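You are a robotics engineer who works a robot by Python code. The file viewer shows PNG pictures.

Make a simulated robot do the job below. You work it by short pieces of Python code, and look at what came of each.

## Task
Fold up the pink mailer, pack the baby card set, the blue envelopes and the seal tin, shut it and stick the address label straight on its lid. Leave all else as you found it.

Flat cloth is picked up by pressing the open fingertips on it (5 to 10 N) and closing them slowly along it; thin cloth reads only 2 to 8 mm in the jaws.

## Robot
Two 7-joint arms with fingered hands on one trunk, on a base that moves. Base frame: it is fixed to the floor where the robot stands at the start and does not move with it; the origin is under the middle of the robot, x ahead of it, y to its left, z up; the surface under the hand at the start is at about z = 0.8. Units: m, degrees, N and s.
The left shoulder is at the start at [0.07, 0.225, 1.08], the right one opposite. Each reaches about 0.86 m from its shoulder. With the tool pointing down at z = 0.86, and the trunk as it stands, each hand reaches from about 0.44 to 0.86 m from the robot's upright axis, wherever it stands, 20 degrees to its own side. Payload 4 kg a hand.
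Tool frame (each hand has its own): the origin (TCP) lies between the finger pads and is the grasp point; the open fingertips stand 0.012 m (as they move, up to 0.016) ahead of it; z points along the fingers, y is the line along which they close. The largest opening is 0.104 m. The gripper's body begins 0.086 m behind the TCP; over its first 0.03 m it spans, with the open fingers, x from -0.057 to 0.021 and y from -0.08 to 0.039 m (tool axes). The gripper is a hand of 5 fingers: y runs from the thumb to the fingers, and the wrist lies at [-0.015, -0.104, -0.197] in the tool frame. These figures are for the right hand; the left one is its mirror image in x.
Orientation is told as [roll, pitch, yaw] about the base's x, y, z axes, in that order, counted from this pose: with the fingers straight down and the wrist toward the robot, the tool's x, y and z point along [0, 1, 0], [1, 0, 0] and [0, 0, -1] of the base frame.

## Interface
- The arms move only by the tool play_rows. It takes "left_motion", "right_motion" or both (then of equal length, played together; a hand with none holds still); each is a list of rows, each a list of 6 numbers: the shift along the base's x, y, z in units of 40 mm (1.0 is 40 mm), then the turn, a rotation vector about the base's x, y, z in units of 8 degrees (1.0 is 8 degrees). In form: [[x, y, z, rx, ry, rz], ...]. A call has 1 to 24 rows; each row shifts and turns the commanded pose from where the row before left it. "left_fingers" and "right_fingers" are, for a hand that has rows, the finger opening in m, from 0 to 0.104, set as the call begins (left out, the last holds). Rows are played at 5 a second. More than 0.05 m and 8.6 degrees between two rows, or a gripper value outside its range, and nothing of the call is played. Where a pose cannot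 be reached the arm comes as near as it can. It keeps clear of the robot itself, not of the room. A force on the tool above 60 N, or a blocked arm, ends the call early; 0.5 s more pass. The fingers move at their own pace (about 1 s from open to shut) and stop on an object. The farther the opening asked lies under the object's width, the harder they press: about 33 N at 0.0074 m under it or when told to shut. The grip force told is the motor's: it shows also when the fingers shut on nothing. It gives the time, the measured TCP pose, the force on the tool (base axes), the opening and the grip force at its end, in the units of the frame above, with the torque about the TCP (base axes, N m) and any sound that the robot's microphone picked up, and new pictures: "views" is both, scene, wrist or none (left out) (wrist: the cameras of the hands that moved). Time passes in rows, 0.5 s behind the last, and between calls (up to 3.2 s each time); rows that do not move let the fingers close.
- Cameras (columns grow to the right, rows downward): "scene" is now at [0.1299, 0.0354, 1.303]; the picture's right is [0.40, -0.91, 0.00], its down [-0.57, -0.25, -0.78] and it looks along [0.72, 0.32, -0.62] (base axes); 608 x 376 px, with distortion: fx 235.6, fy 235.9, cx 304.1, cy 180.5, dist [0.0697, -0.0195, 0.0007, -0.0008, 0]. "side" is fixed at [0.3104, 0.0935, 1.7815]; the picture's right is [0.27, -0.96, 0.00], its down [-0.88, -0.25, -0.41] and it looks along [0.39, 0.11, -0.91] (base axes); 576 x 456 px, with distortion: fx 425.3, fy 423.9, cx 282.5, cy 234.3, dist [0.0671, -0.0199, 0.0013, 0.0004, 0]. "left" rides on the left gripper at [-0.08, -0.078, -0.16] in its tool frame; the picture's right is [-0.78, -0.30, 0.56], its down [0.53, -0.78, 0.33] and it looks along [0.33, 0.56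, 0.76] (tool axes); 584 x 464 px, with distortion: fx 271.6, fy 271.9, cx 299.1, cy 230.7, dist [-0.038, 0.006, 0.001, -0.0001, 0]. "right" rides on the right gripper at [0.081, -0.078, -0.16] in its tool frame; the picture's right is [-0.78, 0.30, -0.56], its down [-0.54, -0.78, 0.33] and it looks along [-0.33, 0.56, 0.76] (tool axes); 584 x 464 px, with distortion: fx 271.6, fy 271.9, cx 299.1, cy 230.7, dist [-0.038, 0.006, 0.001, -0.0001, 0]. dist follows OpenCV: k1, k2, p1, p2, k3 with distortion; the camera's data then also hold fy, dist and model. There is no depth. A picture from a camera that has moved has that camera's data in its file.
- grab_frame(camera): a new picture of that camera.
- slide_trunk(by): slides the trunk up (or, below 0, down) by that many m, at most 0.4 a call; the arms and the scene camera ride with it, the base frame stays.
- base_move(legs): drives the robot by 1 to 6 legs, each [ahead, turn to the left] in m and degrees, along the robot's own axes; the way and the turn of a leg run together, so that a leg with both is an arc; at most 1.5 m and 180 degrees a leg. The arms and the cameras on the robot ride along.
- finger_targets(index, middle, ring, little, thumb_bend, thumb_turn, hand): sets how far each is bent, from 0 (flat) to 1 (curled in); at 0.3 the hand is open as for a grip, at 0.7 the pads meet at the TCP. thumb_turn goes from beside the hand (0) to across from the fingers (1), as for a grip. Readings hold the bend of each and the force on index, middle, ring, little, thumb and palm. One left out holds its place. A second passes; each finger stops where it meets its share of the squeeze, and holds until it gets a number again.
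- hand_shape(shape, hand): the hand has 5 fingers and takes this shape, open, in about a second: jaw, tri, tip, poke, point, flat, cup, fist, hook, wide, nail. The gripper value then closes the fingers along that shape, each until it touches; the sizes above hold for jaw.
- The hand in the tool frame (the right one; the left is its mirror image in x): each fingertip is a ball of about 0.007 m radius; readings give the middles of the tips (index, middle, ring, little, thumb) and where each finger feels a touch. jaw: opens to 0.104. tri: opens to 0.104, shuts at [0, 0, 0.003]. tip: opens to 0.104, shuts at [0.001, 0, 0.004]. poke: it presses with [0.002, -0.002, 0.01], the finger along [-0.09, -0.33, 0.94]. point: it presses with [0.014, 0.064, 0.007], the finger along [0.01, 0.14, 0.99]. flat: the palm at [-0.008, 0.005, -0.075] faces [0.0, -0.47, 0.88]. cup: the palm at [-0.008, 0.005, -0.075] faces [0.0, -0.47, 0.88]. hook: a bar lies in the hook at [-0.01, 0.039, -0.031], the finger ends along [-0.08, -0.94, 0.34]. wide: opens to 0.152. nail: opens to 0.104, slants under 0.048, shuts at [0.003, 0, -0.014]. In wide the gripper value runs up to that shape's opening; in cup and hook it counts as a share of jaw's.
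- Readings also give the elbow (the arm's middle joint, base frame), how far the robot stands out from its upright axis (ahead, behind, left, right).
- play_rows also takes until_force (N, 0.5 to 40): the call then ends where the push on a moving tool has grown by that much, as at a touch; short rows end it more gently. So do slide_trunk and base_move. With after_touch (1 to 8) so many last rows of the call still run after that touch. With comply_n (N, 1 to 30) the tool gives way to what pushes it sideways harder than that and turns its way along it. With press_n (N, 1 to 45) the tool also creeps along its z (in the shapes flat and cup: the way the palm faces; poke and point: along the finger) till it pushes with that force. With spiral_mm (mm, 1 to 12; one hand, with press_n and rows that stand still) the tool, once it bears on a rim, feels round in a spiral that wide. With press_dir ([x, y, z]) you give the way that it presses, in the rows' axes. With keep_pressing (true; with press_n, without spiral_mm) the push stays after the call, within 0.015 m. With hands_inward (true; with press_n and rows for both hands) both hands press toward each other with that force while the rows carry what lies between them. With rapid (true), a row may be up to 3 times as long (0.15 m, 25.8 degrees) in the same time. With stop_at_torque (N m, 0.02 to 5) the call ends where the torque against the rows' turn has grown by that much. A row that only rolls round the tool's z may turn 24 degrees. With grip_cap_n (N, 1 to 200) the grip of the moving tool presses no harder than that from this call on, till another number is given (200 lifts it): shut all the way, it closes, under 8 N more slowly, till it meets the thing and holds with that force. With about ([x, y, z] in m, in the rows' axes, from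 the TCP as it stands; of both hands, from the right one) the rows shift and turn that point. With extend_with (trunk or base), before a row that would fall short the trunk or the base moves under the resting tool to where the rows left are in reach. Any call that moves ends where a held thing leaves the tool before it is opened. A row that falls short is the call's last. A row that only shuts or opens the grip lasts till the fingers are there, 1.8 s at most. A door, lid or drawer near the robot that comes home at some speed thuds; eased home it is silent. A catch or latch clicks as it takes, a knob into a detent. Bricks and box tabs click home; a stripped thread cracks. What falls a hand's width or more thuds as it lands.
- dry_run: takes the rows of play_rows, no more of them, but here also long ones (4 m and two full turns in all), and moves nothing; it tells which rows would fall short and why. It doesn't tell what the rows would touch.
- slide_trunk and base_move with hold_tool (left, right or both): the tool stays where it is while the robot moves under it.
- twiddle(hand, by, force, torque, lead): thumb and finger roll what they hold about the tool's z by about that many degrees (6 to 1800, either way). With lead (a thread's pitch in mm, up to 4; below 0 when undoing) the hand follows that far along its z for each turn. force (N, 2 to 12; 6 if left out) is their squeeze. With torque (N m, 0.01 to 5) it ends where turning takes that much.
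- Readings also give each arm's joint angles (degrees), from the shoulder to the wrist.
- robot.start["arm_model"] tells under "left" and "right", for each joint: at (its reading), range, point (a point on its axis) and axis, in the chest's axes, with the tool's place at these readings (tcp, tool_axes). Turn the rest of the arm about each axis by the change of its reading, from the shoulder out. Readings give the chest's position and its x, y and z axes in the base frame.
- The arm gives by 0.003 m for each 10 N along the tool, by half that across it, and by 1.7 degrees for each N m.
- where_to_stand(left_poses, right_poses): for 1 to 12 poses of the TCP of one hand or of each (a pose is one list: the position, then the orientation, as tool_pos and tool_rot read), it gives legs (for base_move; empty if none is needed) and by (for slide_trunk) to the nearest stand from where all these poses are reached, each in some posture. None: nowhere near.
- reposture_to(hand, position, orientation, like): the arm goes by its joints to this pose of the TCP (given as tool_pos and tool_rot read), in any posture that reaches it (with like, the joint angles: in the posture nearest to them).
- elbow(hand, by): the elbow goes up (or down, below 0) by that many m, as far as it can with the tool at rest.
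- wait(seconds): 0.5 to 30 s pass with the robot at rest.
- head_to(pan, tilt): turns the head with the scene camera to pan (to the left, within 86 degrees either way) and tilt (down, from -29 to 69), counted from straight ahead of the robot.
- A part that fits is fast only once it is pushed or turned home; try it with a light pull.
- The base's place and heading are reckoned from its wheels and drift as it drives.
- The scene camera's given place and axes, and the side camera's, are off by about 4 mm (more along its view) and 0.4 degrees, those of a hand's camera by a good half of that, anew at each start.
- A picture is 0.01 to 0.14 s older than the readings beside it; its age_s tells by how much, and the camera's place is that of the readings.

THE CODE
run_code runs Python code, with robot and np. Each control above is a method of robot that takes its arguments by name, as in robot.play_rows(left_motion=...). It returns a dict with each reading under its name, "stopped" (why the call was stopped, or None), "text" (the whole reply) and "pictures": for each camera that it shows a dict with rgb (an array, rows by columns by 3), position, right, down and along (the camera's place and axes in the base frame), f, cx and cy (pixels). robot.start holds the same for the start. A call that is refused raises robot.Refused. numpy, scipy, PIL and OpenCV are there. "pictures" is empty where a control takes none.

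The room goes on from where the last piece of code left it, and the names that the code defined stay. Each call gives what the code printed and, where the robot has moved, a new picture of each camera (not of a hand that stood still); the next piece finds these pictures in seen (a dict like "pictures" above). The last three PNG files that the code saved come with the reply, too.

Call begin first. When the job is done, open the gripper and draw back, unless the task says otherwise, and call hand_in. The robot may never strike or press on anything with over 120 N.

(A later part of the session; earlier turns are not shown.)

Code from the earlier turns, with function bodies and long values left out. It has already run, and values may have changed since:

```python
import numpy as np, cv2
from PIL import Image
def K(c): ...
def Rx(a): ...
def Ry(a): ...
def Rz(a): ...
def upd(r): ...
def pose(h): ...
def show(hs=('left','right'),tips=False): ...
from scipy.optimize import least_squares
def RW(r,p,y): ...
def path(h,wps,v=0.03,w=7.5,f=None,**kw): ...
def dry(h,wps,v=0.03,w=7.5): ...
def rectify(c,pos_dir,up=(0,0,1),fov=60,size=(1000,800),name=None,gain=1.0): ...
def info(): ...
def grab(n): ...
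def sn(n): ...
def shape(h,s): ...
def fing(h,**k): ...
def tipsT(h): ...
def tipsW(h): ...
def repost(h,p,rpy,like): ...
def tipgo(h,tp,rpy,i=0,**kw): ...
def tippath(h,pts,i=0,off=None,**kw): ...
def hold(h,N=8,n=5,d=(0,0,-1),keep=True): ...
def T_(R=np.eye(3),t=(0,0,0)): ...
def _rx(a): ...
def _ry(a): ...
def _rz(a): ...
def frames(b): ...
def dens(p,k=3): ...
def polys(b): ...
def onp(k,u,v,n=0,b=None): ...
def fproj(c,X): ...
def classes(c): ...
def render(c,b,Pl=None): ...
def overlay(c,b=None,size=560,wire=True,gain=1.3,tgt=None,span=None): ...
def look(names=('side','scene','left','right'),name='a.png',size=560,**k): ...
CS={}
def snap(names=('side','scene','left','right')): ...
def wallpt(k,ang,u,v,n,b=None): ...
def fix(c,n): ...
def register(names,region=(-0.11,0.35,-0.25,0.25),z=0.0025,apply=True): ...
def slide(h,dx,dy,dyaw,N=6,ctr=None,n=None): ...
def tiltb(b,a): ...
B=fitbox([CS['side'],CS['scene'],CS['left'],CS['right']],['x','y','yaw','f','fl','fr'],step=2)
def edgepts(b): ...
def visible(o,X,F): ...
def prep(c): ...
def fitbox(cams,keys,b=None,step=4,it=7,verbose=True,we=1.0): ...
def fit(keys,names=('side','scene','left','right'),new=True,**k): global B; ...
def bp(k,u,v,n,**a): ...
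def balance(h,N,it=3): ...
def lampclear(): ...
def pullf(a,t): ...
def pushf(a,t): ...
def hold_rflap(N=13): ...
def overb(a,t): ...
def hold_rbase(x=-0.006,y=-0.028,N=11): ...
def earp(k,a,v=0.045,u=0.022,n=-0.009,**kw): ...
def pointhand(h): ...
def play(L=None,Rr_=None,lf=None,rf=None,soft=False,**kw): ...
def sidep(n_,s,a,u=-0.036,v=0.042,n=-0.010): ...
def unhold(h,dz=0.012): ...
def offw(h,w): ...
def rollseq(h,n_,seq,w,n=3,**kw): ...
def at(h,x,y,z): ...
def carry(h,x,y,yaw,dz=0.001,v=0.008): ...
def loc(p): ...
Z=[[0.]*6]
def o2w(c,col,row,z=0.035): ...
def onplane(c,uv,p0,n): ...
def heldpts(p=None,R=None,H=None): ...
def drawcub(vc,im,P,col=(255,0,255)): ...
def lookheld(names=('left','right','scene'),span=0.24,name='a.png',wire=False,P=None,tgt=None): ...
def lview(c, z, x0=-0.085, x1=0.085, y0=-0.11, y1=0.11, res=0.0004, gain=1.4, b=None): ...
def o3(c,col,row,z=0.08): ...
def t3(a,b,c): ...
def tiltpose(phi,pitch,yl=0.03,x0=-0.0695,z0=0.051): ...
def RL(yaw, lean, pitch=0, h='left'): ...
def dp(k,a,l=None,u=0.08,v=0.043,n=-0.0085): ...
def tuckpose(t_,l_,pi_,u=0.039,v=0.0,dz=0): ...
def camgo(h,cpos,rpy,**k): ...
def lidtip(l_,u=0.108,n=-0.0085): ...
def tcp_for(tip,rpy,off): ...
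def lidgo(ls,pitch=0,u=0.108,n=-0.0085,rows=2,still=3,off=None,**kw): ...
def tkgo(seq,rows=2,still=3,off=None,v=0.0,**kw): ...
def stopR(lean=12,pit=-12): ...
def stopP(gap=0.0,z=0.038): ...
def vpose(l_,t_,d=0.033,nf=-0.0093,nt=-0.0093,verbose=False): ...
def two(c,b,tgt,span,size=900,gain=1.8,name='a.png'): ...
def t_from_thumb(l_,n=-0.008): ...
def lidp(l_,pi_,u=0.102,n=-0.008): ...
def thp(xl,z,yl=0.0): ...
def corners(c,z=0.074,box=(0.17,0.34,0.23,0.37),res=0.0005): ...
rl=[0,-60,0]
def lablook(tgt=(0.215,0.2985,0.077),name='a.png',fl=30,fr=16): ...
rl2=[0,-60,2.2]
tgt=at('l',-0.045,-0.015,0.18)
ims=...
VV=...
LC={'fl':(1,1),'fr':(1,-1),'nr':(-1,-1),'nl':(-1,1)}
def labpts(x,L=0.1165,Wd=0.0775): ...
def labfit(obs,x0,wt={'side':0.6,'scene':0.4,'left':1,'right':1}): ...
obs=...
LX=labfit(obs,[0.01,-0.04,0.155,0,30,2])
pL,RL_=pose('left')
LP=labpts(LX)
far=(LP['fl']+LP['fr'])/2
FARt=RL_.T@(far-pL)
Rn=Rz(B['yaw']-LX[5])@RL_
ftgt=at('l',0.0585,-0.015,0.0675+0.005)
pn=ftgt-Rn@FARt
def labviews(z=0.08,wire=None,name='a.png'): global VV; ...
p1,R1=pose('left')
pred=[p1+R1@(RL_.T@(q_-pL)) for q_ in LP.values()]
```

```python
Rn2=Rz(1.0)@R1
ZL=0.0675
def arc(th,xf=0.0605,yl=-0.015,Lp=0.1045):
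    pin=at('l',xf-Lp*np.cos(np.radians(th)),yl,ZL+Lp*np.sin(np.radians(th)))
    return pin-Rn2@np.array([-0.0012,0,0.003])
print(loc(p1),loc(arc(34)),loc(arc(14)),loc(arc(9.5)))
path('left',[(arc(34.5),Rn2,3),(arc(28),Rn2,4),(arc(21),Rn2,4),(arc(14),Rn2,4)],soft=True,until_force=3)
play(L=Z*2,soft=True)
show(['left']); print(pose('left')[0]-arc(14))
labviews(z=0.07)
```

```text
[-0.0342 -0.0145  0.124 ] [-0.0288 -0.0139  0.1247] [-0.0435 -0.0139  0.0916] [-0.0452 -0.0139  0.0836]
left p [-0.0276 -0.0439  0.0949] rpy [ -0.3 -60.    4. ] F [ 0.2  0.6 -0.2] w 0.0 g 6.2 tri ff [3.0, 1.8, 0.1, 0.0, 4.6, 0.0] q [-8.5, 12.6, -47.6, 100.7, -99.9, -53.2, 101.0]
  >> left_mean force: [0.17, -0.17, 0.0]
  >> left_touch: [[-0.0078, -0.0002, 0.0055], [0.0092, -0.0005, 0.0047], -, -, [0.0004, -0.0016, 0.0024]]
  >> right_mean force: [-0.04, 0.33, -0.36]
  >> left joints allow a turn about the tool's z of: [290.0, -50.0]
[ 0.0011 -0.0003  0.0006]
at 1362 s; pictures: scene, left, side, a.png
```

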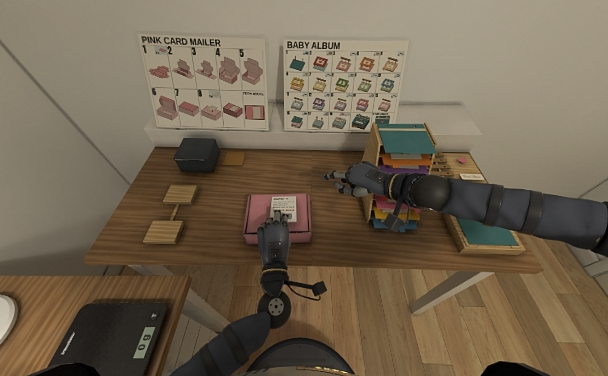

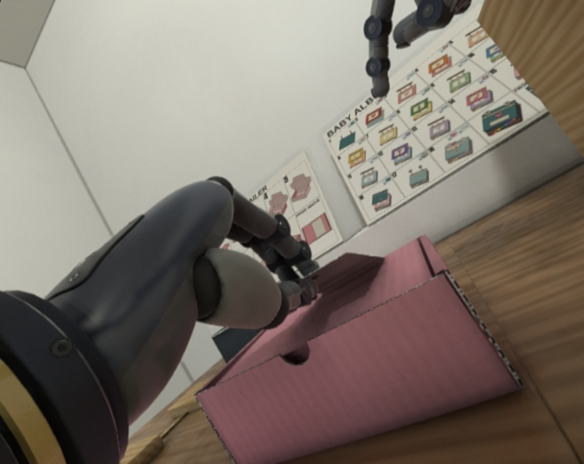

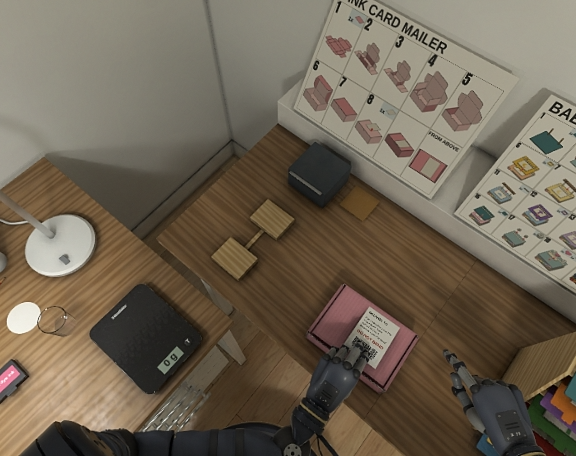

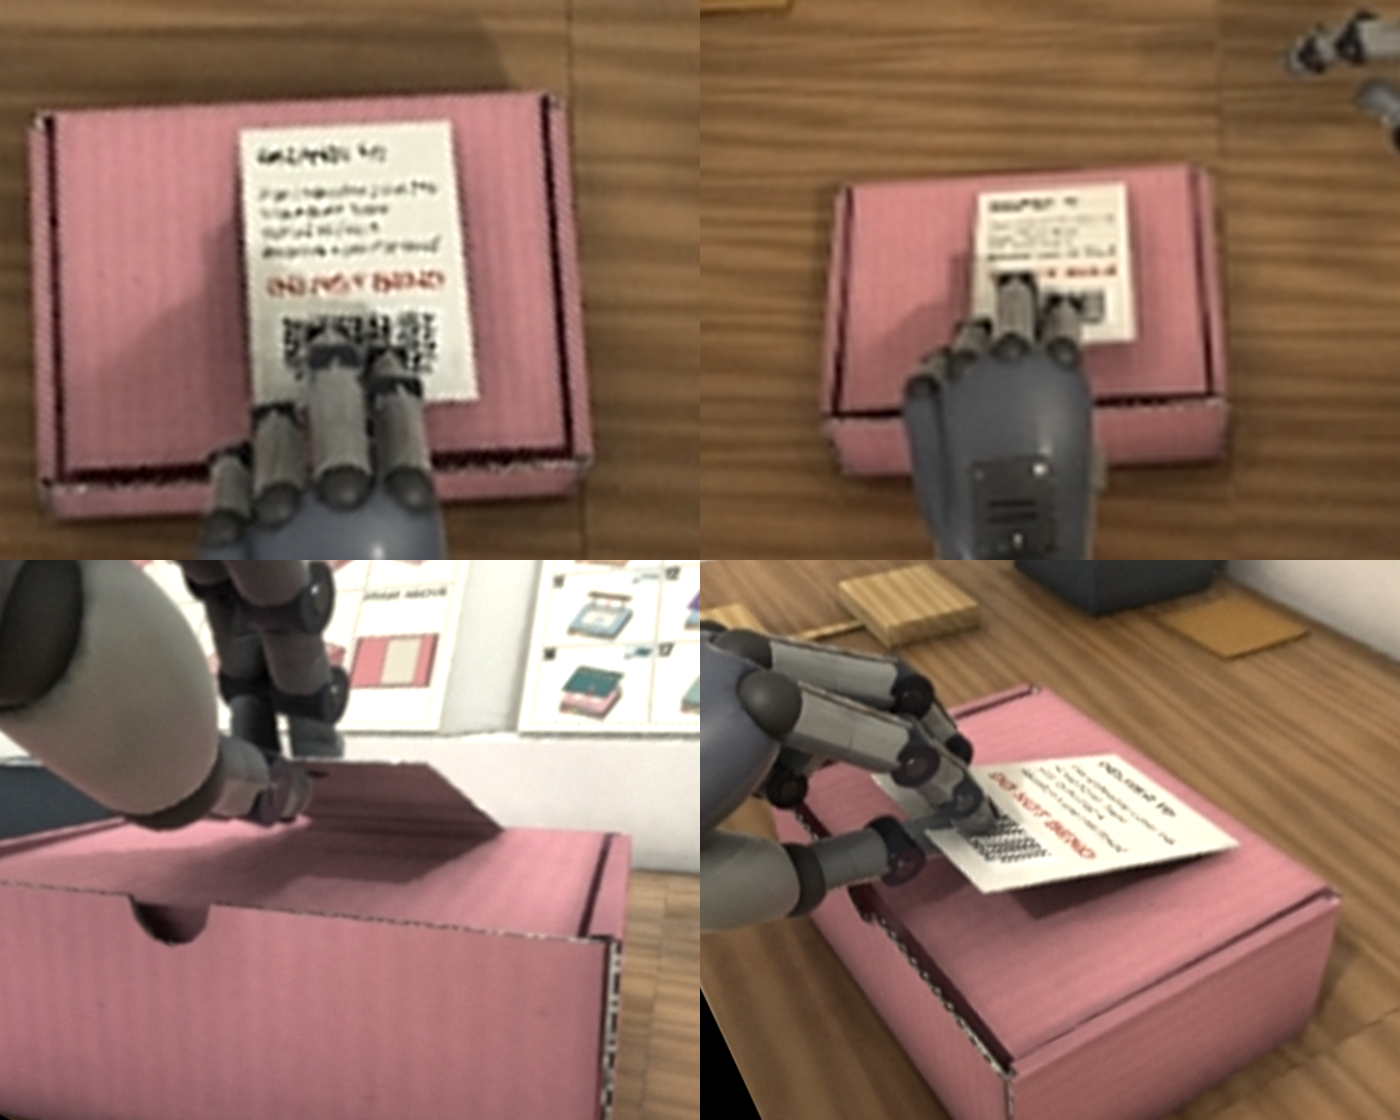

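```python
pc=pose('left')[0]
path('left',[(pc+(arc(10.8)-arc(14)),Rn2,5)],soft=True,until_force=2)
show(['left'])
PR=tipsT('right')[0].copy(); rr=[0,-25,55]
def rtip(xl,yl,z,rr_=None):
    rr_=rr if rr_ is None else rr_
    return (at('r',xl,yl,z)-RW(*rr_)@PR,rr_)
dry('right',[rtip(0.046,-0.07,0.125),rtip(0.046,-0.015,0.10),rtip(0.046,-0.015,0.075)])
path('right',[rtip(0.048,-0.07,0.125),rtip(0.046,-0.015,0.10),rtip(0.046,-0.015,0.083)+(4,)],v=0.02,soft=True)
show(['right']); print([loc(t_) for t_ in tipsW('right')[[0,4]]])
labviews(z=0.07)
```

```text
left p [-0.0288 -0.0431  0.0902] rpy [ -0.2 -59.9   3.9] F [0.2 0.8 0.7] w 0.0 g 5.9 tri ff [3.1, 1.8, 0.0, 0.0, 4.7, 0.1] q [-8.5, 12.8, -47.8, 100.0, -100.4, -53.6, 101.9]
  >> left_touch: [[-0.0081, -0.0005, 0.0052], [0.009, -0.0007, 0.0059], -, -, [-0.0006, -0.0012, 0.0012]]
  >> left joints allow a turn about the tool's z of: [290.0, -50.0]
every row is in reach
right fingertips at the last pose, as now bent (base frame): [[0.566, -0.063, 0.875], [0.502, -0.127, 0.897], [0.505, -0.143, 0.902], [0.51, -0.154, 0.905], [0.529, -0.08, 0.886]]
right p [ 0.0397 -0.096   0.0566] rpy [  0.1 -25.   54.8] F [ 0.2 -0.1 -0.8] w 0.0002 g 0.2 point ff [0.0, 0.0, 0.1, 0.0, 0.0, 0.0] q [51.3, 36.3, -87.8, 93.5, 24.1, -12.3, 35.6]
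  >> left_touch: [[-0.0081, 0.0008, 0.0057], [0.0094, -0.0005, 0.0052], -, -, [0.0001, -0.0011, 0.0025]]
  >> right joints allow a turn about the tool's z of: [110.0, -290.0]
[array([ 0.0461, -0.0144,  0.0806]), array([ 0.0193, -0.0457,  0.0913])]
at 1367 s; pictures: scene, right, left, side, a.png
```

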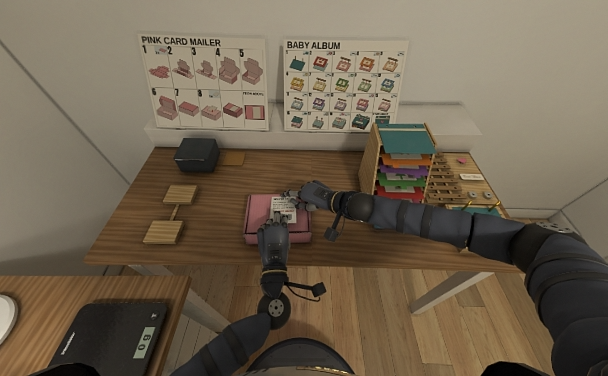

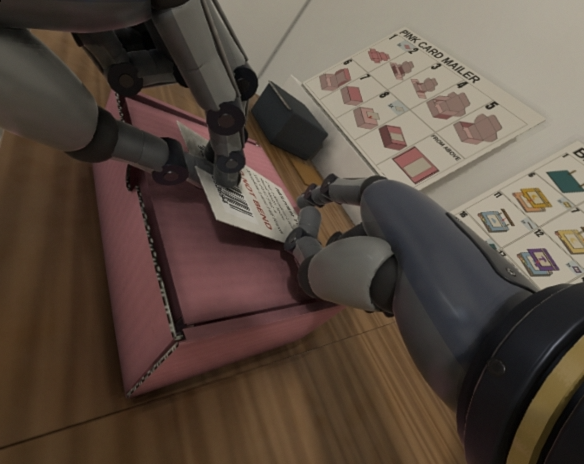

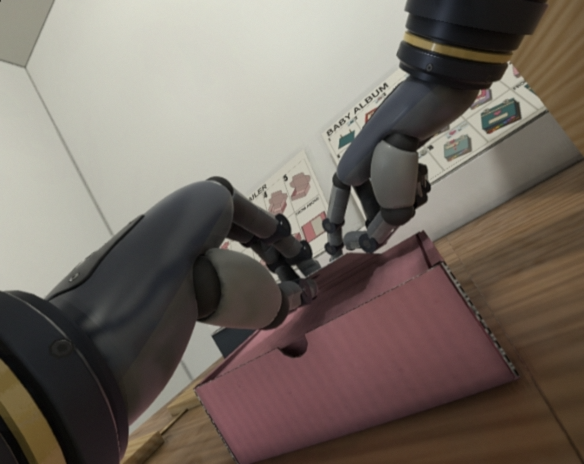

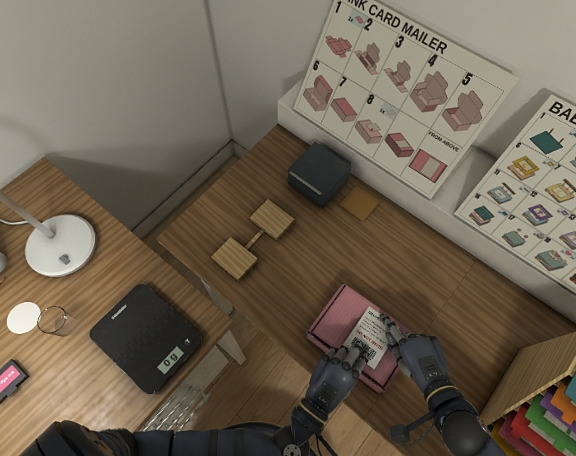

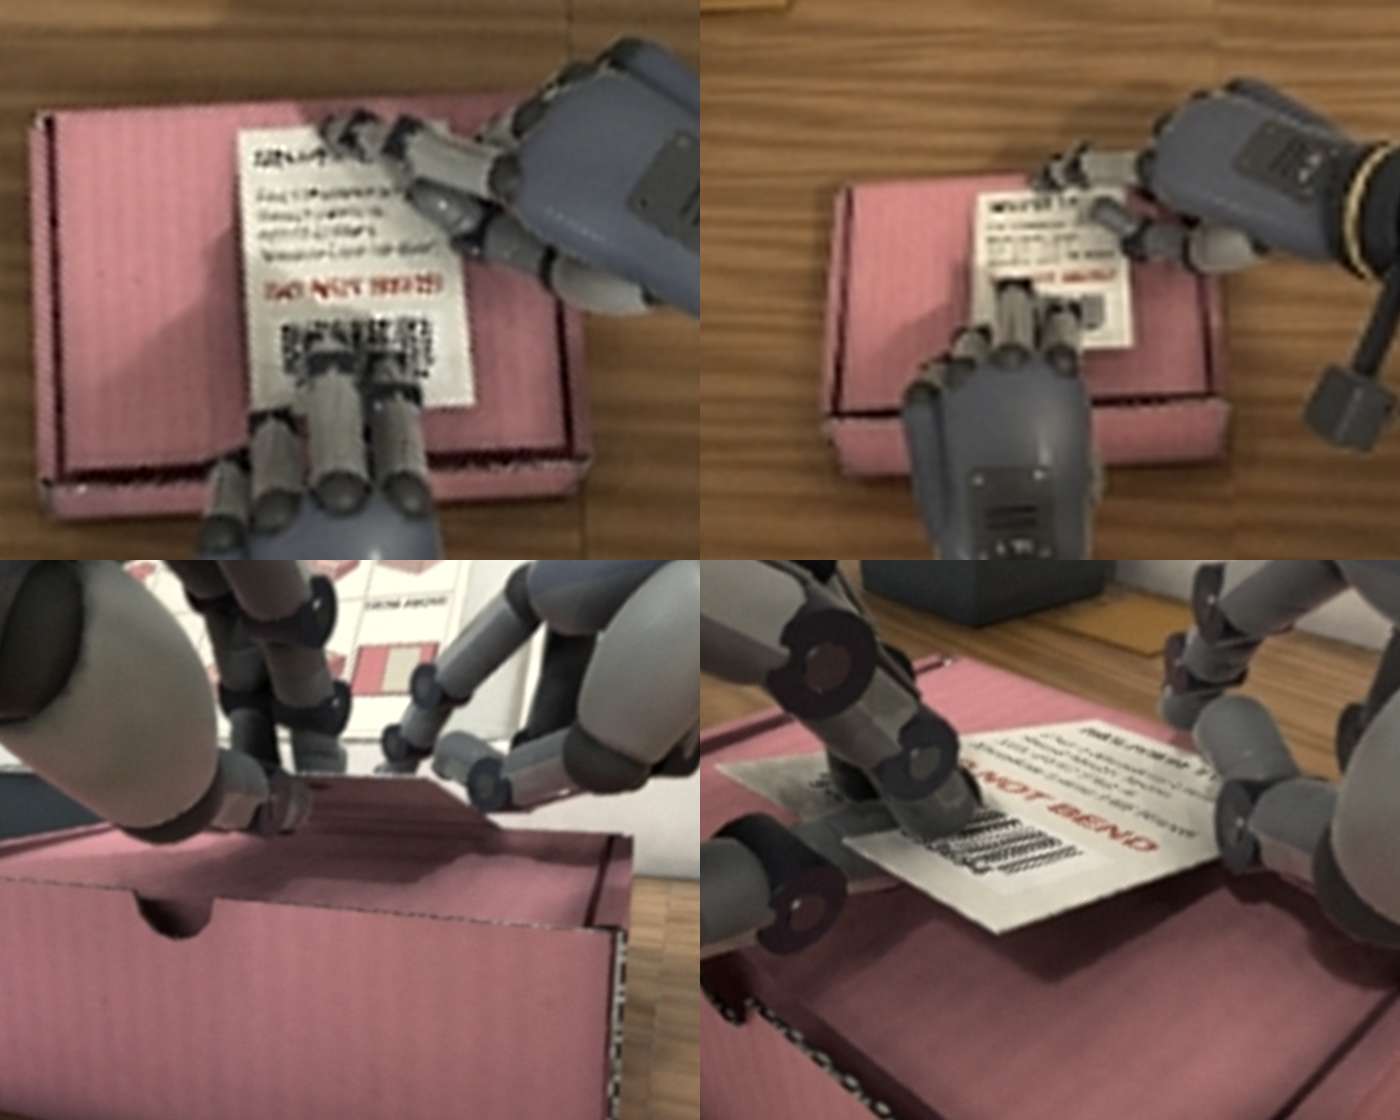

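```python
rr=[0,-15,58]
path('right',[rtip(0.046,-0.015,0.083)+(3,),rtip(0.046,-0.015,0.079)+(3,)],soft=True)
show(['right'])
play(Rr_=Z*8,press_n=1.5,press_dir=[0,0,-1],keep_pressing=True,soft=True)
show(['left','right']); print([loc(t_) for t_ in tipsW('right')[[0,4]]])
labviews(z=0.07)
```

```text
right p [ 0.0411 -0.0995  0.0627] rpy [ -0.3 -15.   58.1] F [-0.1 -0.7  0.3] w 0.0002 g 0.1 point ff [0.0, 0.1, 0.0, 0.0, 0.1, 0.0] q [70.8, 33.0, -107.7, 93.1, 38.0, -14.4, 37.4]
  >> left_touch: [[-0.0082, -0.0003, 0.005], [0.0092, 0.0018, 0.0057], -, -, [0.0, -0.001, 0.0021]]
  >> right joints allow a turn about the tool's z of: [140.0, -300.0]
left p [-0.0287 -0.0432  0.0903] rpy [ -0.2 -60.1   4.1] F [0.7 0.6 0.4] w 0.0 g 6.2 tri ff [2.5, 2.9, 0.0, 0.0, 5.2, 0.0] q [-8.5, 12.8, -47.8, 100.0, -100.4, -53.5, 101.8]
right p [ 0.0424 -0.1007  0.0588] rpy [ -0.2 -15.   58.1] F [ 0.7 -0.1 -0.2] w 0.0002 g 0.1 point ff [0.1, 0.1, 0.0, 0.1, 0.0, 0.0] q [70.1, 32.8, -107.5, 92.5, 37.6, -14.1, 37.3]
  >> left_mean force: [0.09, 0.07, 0.29]
  >> left_touch: [[-0.0085, -0.0001, 0.0046], [0.0087, -0.0001, 0.0071], -, -, [0.0003, -0.001, 0.0023]]
  >> right_mean force: [-0.11, -0.03, 0.09]
  >> right_still pressing with: 1.5
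  >> right joints allow a turn about the tool's z of: [150.0, -300.0]
[array([ 0.0476, -0.0148,  0.0724]), array([ 0.0239, -0.0455,  0.09  ])]
at 1370 s; pictures: scene, right, side, a.png
```

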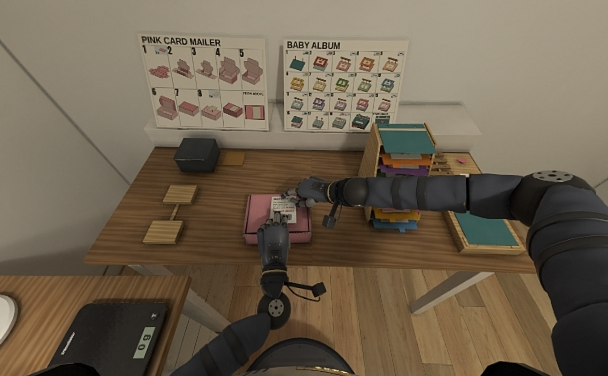

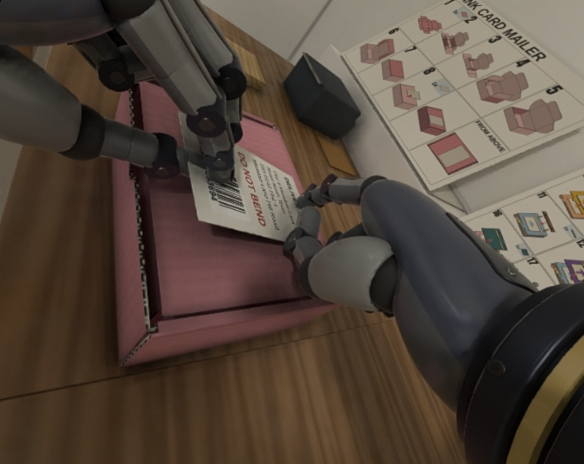

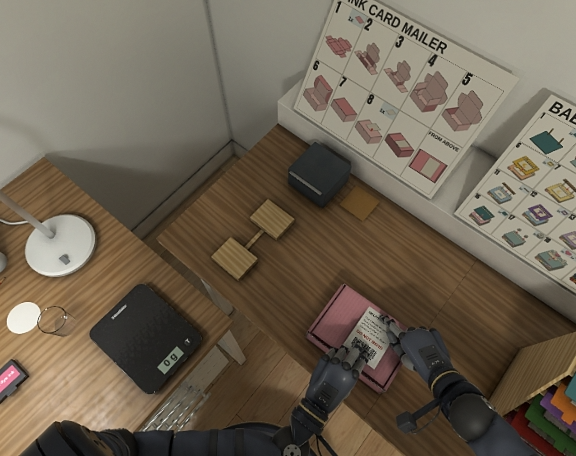

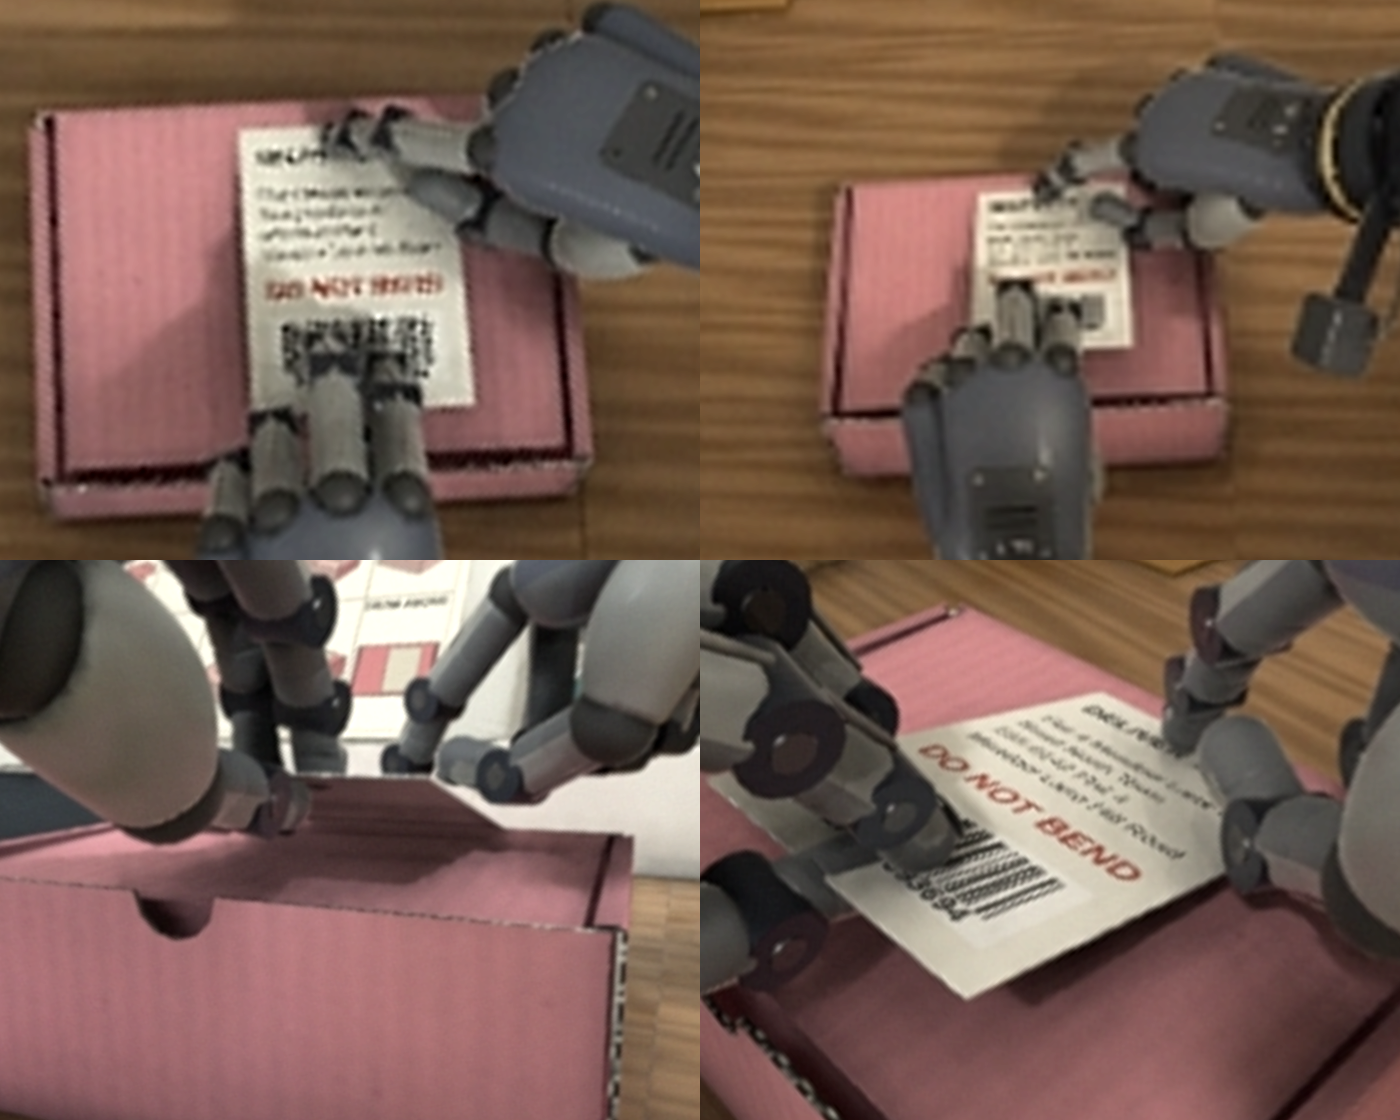

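```python
upd(robot.wait(seconds=2)); show(['right']); print(loc(tipsW('right')[0]))
r=robot.wait(seconds=0.5); upd(r)
print({k:r[k] for k in r if 'bend' in k or 'finger' in k.lower()})
```

```text
right p [ 0.041  -0.0992  0.0572] rpy [ -0.2 -15.1  58.1] F [0.  0.  0.4] w 0.0002 g 0.2 point ff [1.0, 0.1, 0.0, 0.0, 0.0, 0.1] q [69.8, 32.8, -107.4, 92.2, 37.4, -13.8, 37.2]
  >> left_mean force: [0.25, -0.14, 0.05]
  >> left_touch: [[-0.0085, 0.0002, 0.0046], [0.0091, -0.0006, 0.005], -, -, [0.0003, -0.0002, 0.0023]]
  >> right_mean force: [-0.08, -0.06, 0.77]
  >> right_still pressing with: 1.5
  >> right_touch: [[0.0152, 0.0623, 0.0045], -, -, -, -]
[ 0.0475 -0.0138  0.0718]
{'left_bend': [0.7, 0.7, 1.0, 1.0, 0.7, 1.0], 'left_finger forces': [2.7, 2.5, 0.0, 0.0, 5.2, 0.1], 'left_fingertips': [[-0.0078, 0.0054, 0.0037], [0.0089, 0.0055, 0.0045], [0.0254, -0.0043, -0.0647], [0.037, -0.0054, -0.0704], [-0.0003, -0.006, 0.0024]], 'right_bend': [0.3, 1.0, 1.0, 1.0, 0.98, 0.88], 'right_finger forces': [1.1, 0.0, 0.0, 0.1, 0.0, 0.0], 'right_fingertips': [[0.0137, 0.062, -0.0015], [-0.0084, -0.0068, -0.0567], [-0.0248, -0.0099, -0.0627], [-0.0379, -0.0107, -0.0671], [0.0169, 0.0306, -0.027]]}
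at 1373 s; pictures: scene, right, side
```

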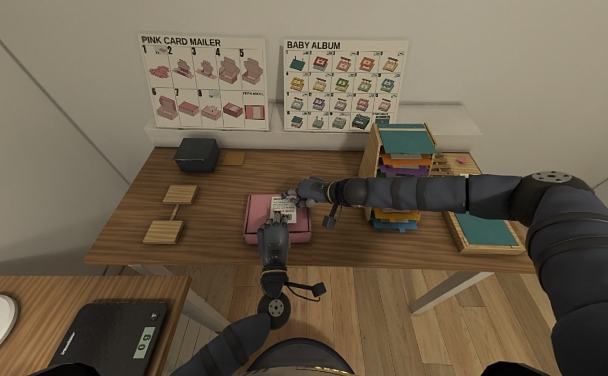

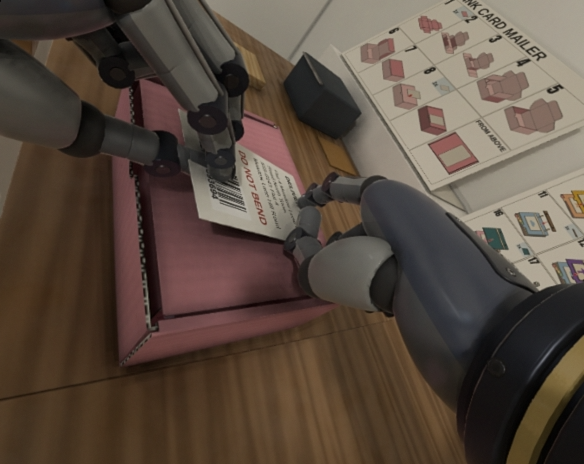

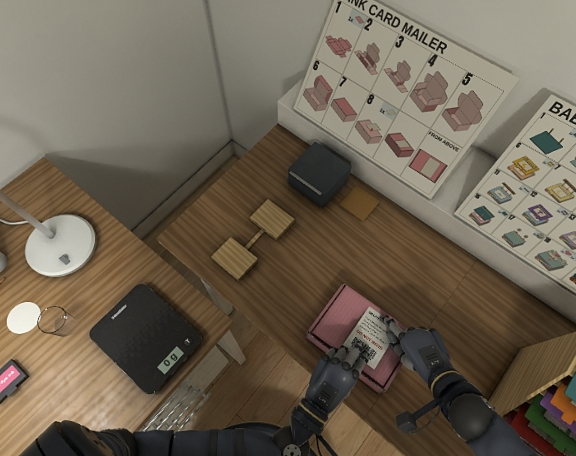

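```python
fing('left',index=0.57,middle=0.57,thumb_bend=0.69)
show(['left','right']); print(tipsT('left'))
labviews(z=0.07)
```

```text
left p [-0.0288 -0.0434  0.0902] rpy [ -0.3 -59.8   3.9] F [-0.1 -0.   0.2] w 0.0062 g 0.3 fingers ff [0.1, 0.0, 0.0, 0.0, 0.2, 0.0] q [-8.5, 12.8, -47.8, 100.0, -100.4, -53.5, 101.8]
right p [ 0.041  -0.1     0.0574] rpy [ -0.2 -15.1  58. ] F [-0.2 -0.2  1.3] w 0.0001 g 0.0 point ff [1.1, 0.0, 0.0, 0.1, 0.0, 0.1] q [69.8, 32.8, -107.2, 92.3, 37.4, -14.0, 37.3]
  >> left_mean force: [0.04, 0.19, -0.04]
  >> right_mean force: [0.43, -0.48, 1.99]
  >> right_still pressing with: 1.5
  >> right_touch: [[0.0153, 0.0606, 0.0068], -, -, -, -]
[[-0.0085  0.0112  0.0027]
 [ 0.0083  0.0116  0.003 ]
 [ 0.0254 -0.0043 -0.0647]
 [ 0.037  -0.0054 -0.0704]
 [ 0.     -0.0082  0.0027]]
at 1374 s; pictures: scene, right, left, side, a.png
```

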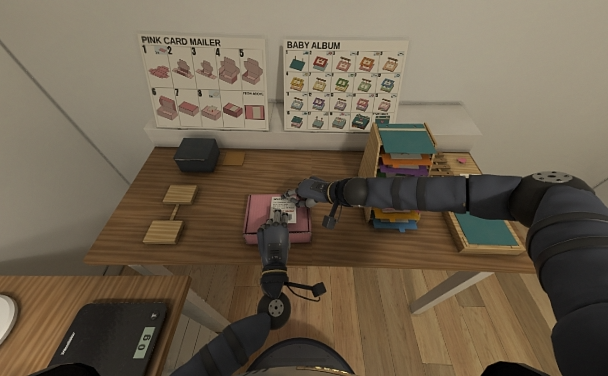

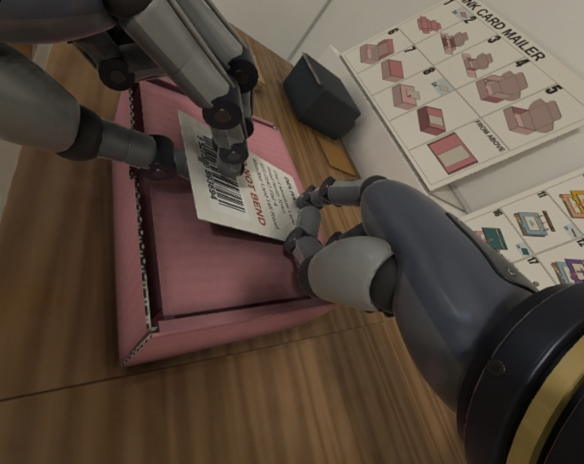

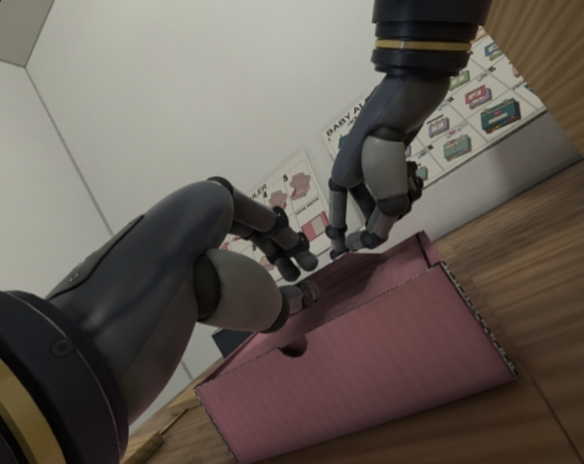

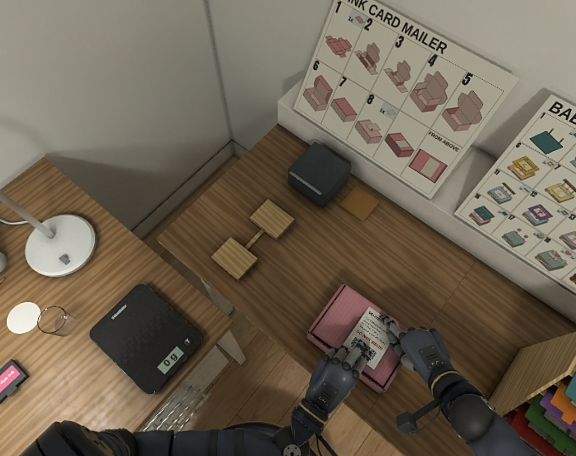

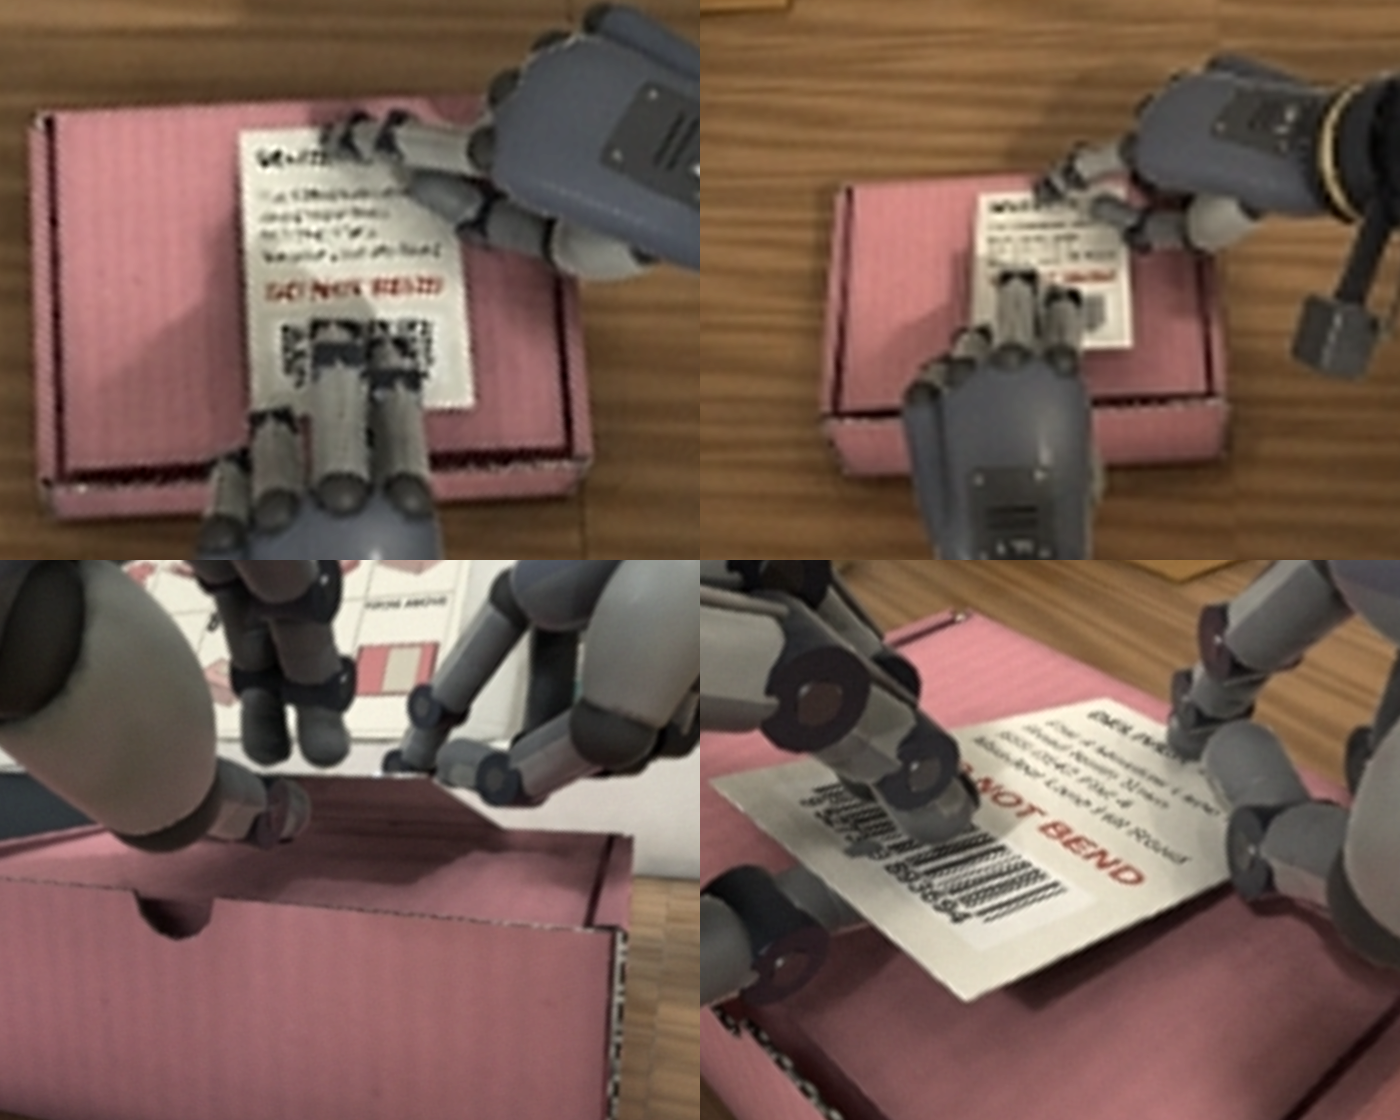

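```python
pc,Rc_=pose('left'); dx=Rz(B['yaw'])@np.array([-1.,0,0])
path('left',[(pc+0.012*dx,Rc_,6),(pc+0.024*dx,Rc_,8),(pc+0.04*dx+[0,0,0.002],Rc_,5)],soft=True)
show(['left','right'])
labviews(z=0.07)
```

```text
left p [-0.0691 -0.0456  0.0942] rpy [ -0.3 -59.8   3.9] F [-0.1  0.4 -0.2] w 0.0189 g 0.0 fingers ff [0.0, 0.0, 0.0, 0.1, 0.0, 0.0] q [-13.2, 14.6, -50.1, 103.8, -103.3, -56.5, 101.8]
right p [ 0.0419 -0.0997  0.0536] rpy [ -0.2 -15.2  58. ] F [ 0.5 -0.3  1.2] w 0.096 g 0.1 point ff [0.9, 0.0, 0.0, 0.0, 0.0, 0.0] q [69.5, 32.6, -107.2, 91.9, 37.3, -13.8, 37.1]
  >> right_still pressing with: 1.5
  >> right_touch: [[0.0142, 0.0604, 0.0058], -, -, -, -]
  >> left joints allow a turn about the tool's z of: [280.0, -60.0]
at 1378 s; pictures: scene, right, left, side, a.png
```

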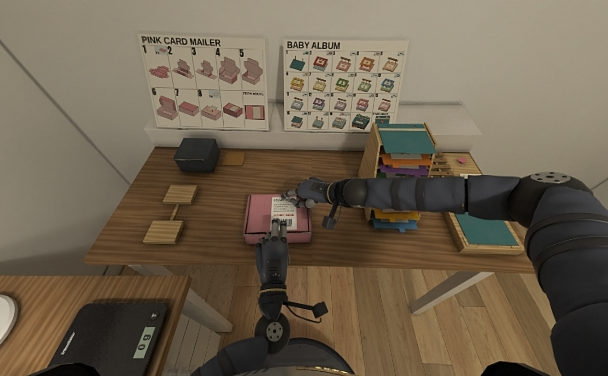

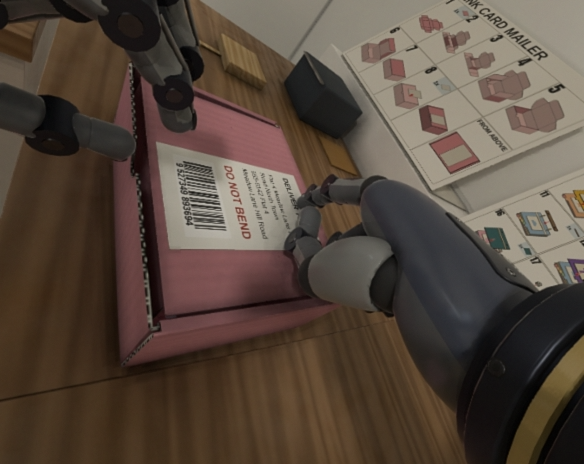

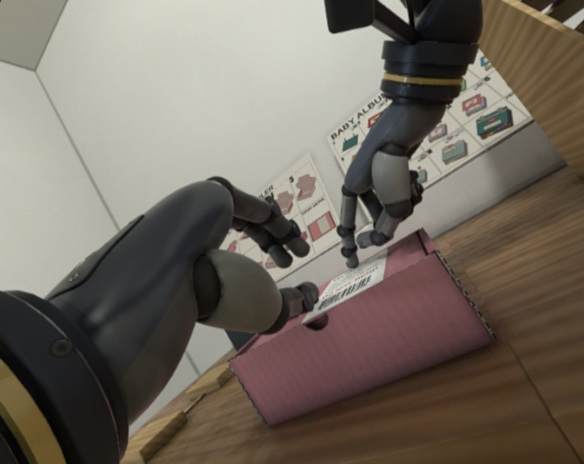

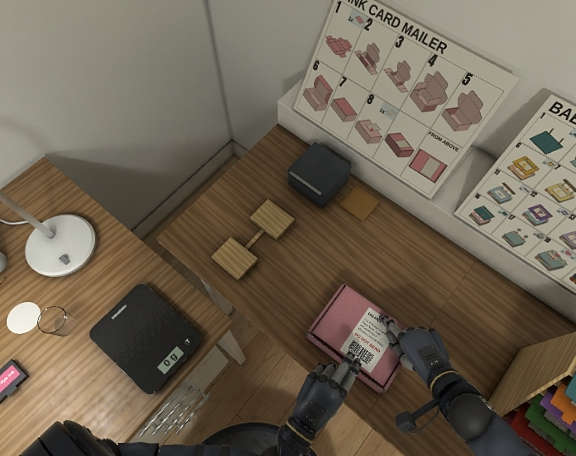

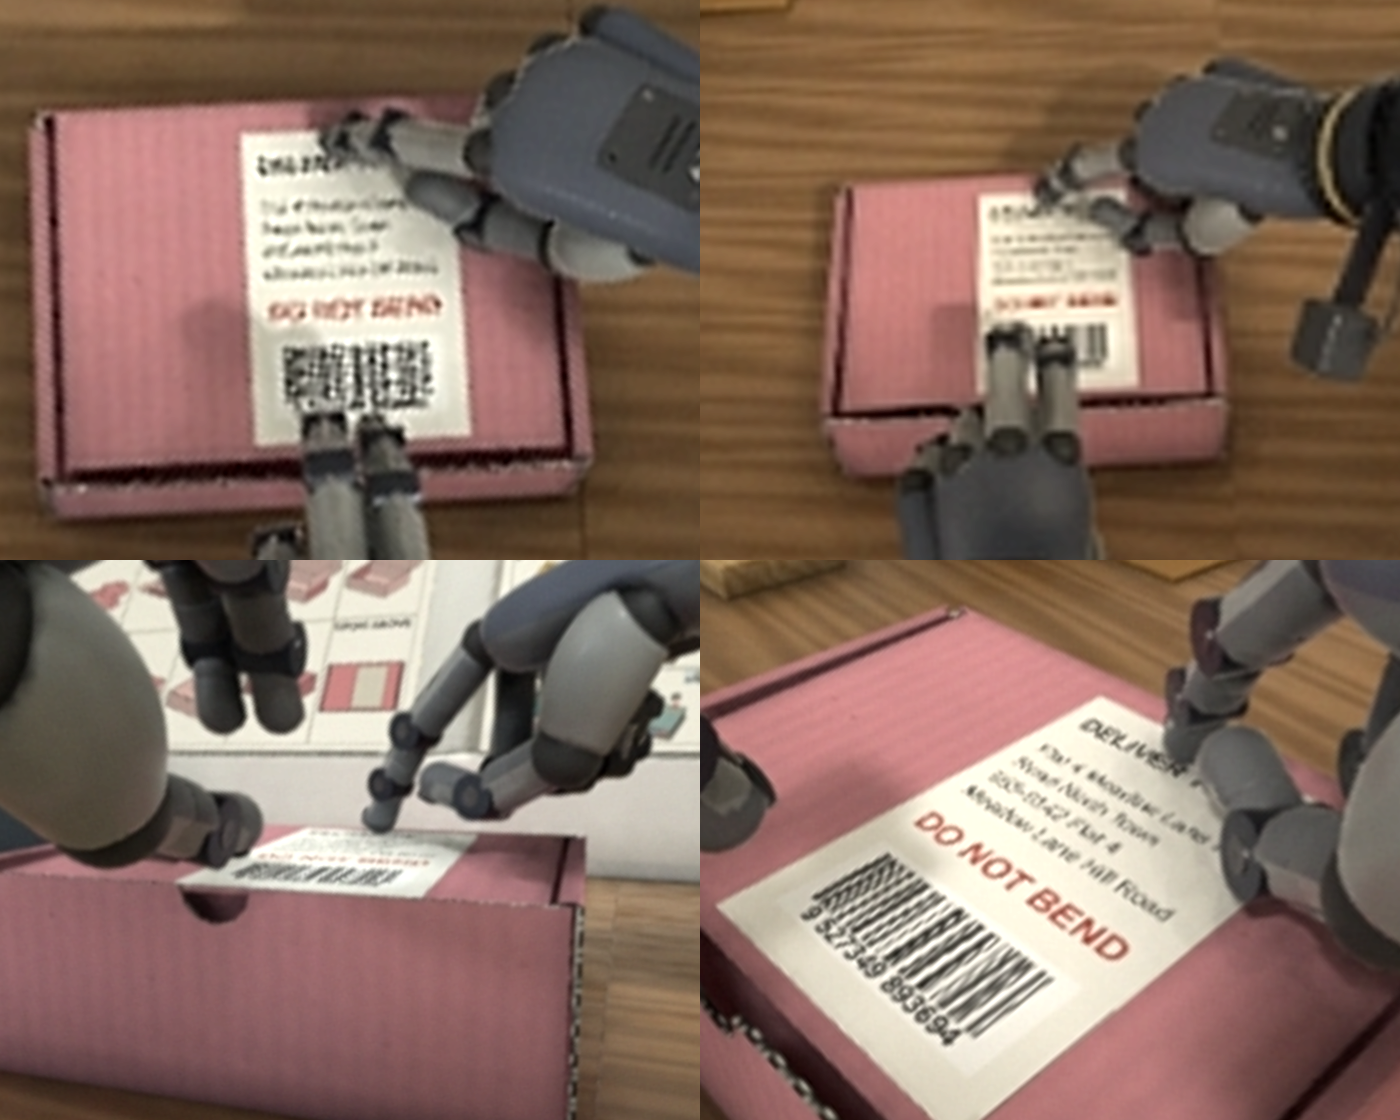

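```python
path('left',[([-0.075,-0.03,0.14],[0,-58,0]),([-0.03,0.13,0.19],[0,-50,-15])],soft=True); info()
play(Rr_=Z*8,press_n=6,press_dir=[0,0,-1],soft=True); show(['right'])
PR=np.array([0.0146,0.0634,0.0001])
def dab(xl,yl,N=7):
    c_=loc(tipsW('right')[0])
    path('right',[rtip(c_[0],c_[1],0.084)+(2,),rtip(xl,yl,0.084),rtip(xl,yl,0.0745)+(3,)],soft=True,v=0.02)
    play(Rr_=Z*12,press_n=N,press_dir=[0,0,-1],soft=True)
    show(['right']); print(loc(tipsW('right')[0]))
dab(0.0,-0.015)
c_=loc(tipsW('right')[0]); path('right',[rtip(c_[0],c_[1],0.095)+(3,)],soft=True)
labviews(z=0.07)
```

```text
chest [-0.49   -0.098   0.4715] head 0.4 elbows [-0.463  0.401  0.291] [-0.149 -0.48   0.363]
lamp clearance 0.127
right p [ 0.0419 -0.1     0.0525] rpy [  0.  -15.4  58.2] F [-1.4 -1.   4.6] w 0.0961 g 0.1 point ff [5.8, 0.0, 0.1, 0.0, 0.0, 0.0] q [69.0, 32.5, -107.2, 91.3, 37.2, -12.9, 36.9]
  >> left_mean force: [0.18, 0.1, 0.07]
  >> right_mean force: [-0.71, -0.39, 4.37]
  >> right_touch: [[0.0137, 0.0616, 0.0041], -, -, -, -]
  >> right joints allow a turn about the tool's z of: [150.0, -300.0]
right p [-0.0051 -0.1009  0.0509] rpy [  0.  -15.3  58.2] F [-1.8 -1.6  8.3] w 0.0 g 0.0 point ff [8.0, 0.0, 0.0, 0.1, 0.0, 0.0] q [61.1, 37.3, -100.1, 100.9, 27.8, -20.3, 39.2]
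  >> left_mean force: [-0.19, 0.05, -0.08]
  >> right_mean force: [-1.08, -0.85, 5.56]
  >> right_touch: [[0.0141, 0.0623, 0.0041], -, -, -, -]
  >> right joints allow a turn about the tool's z of: [130.0, -300.0]
[ 0.0006 -0.0132  0.0654]
at 1389 s; pictures: scene, right, left, side, a.png
```

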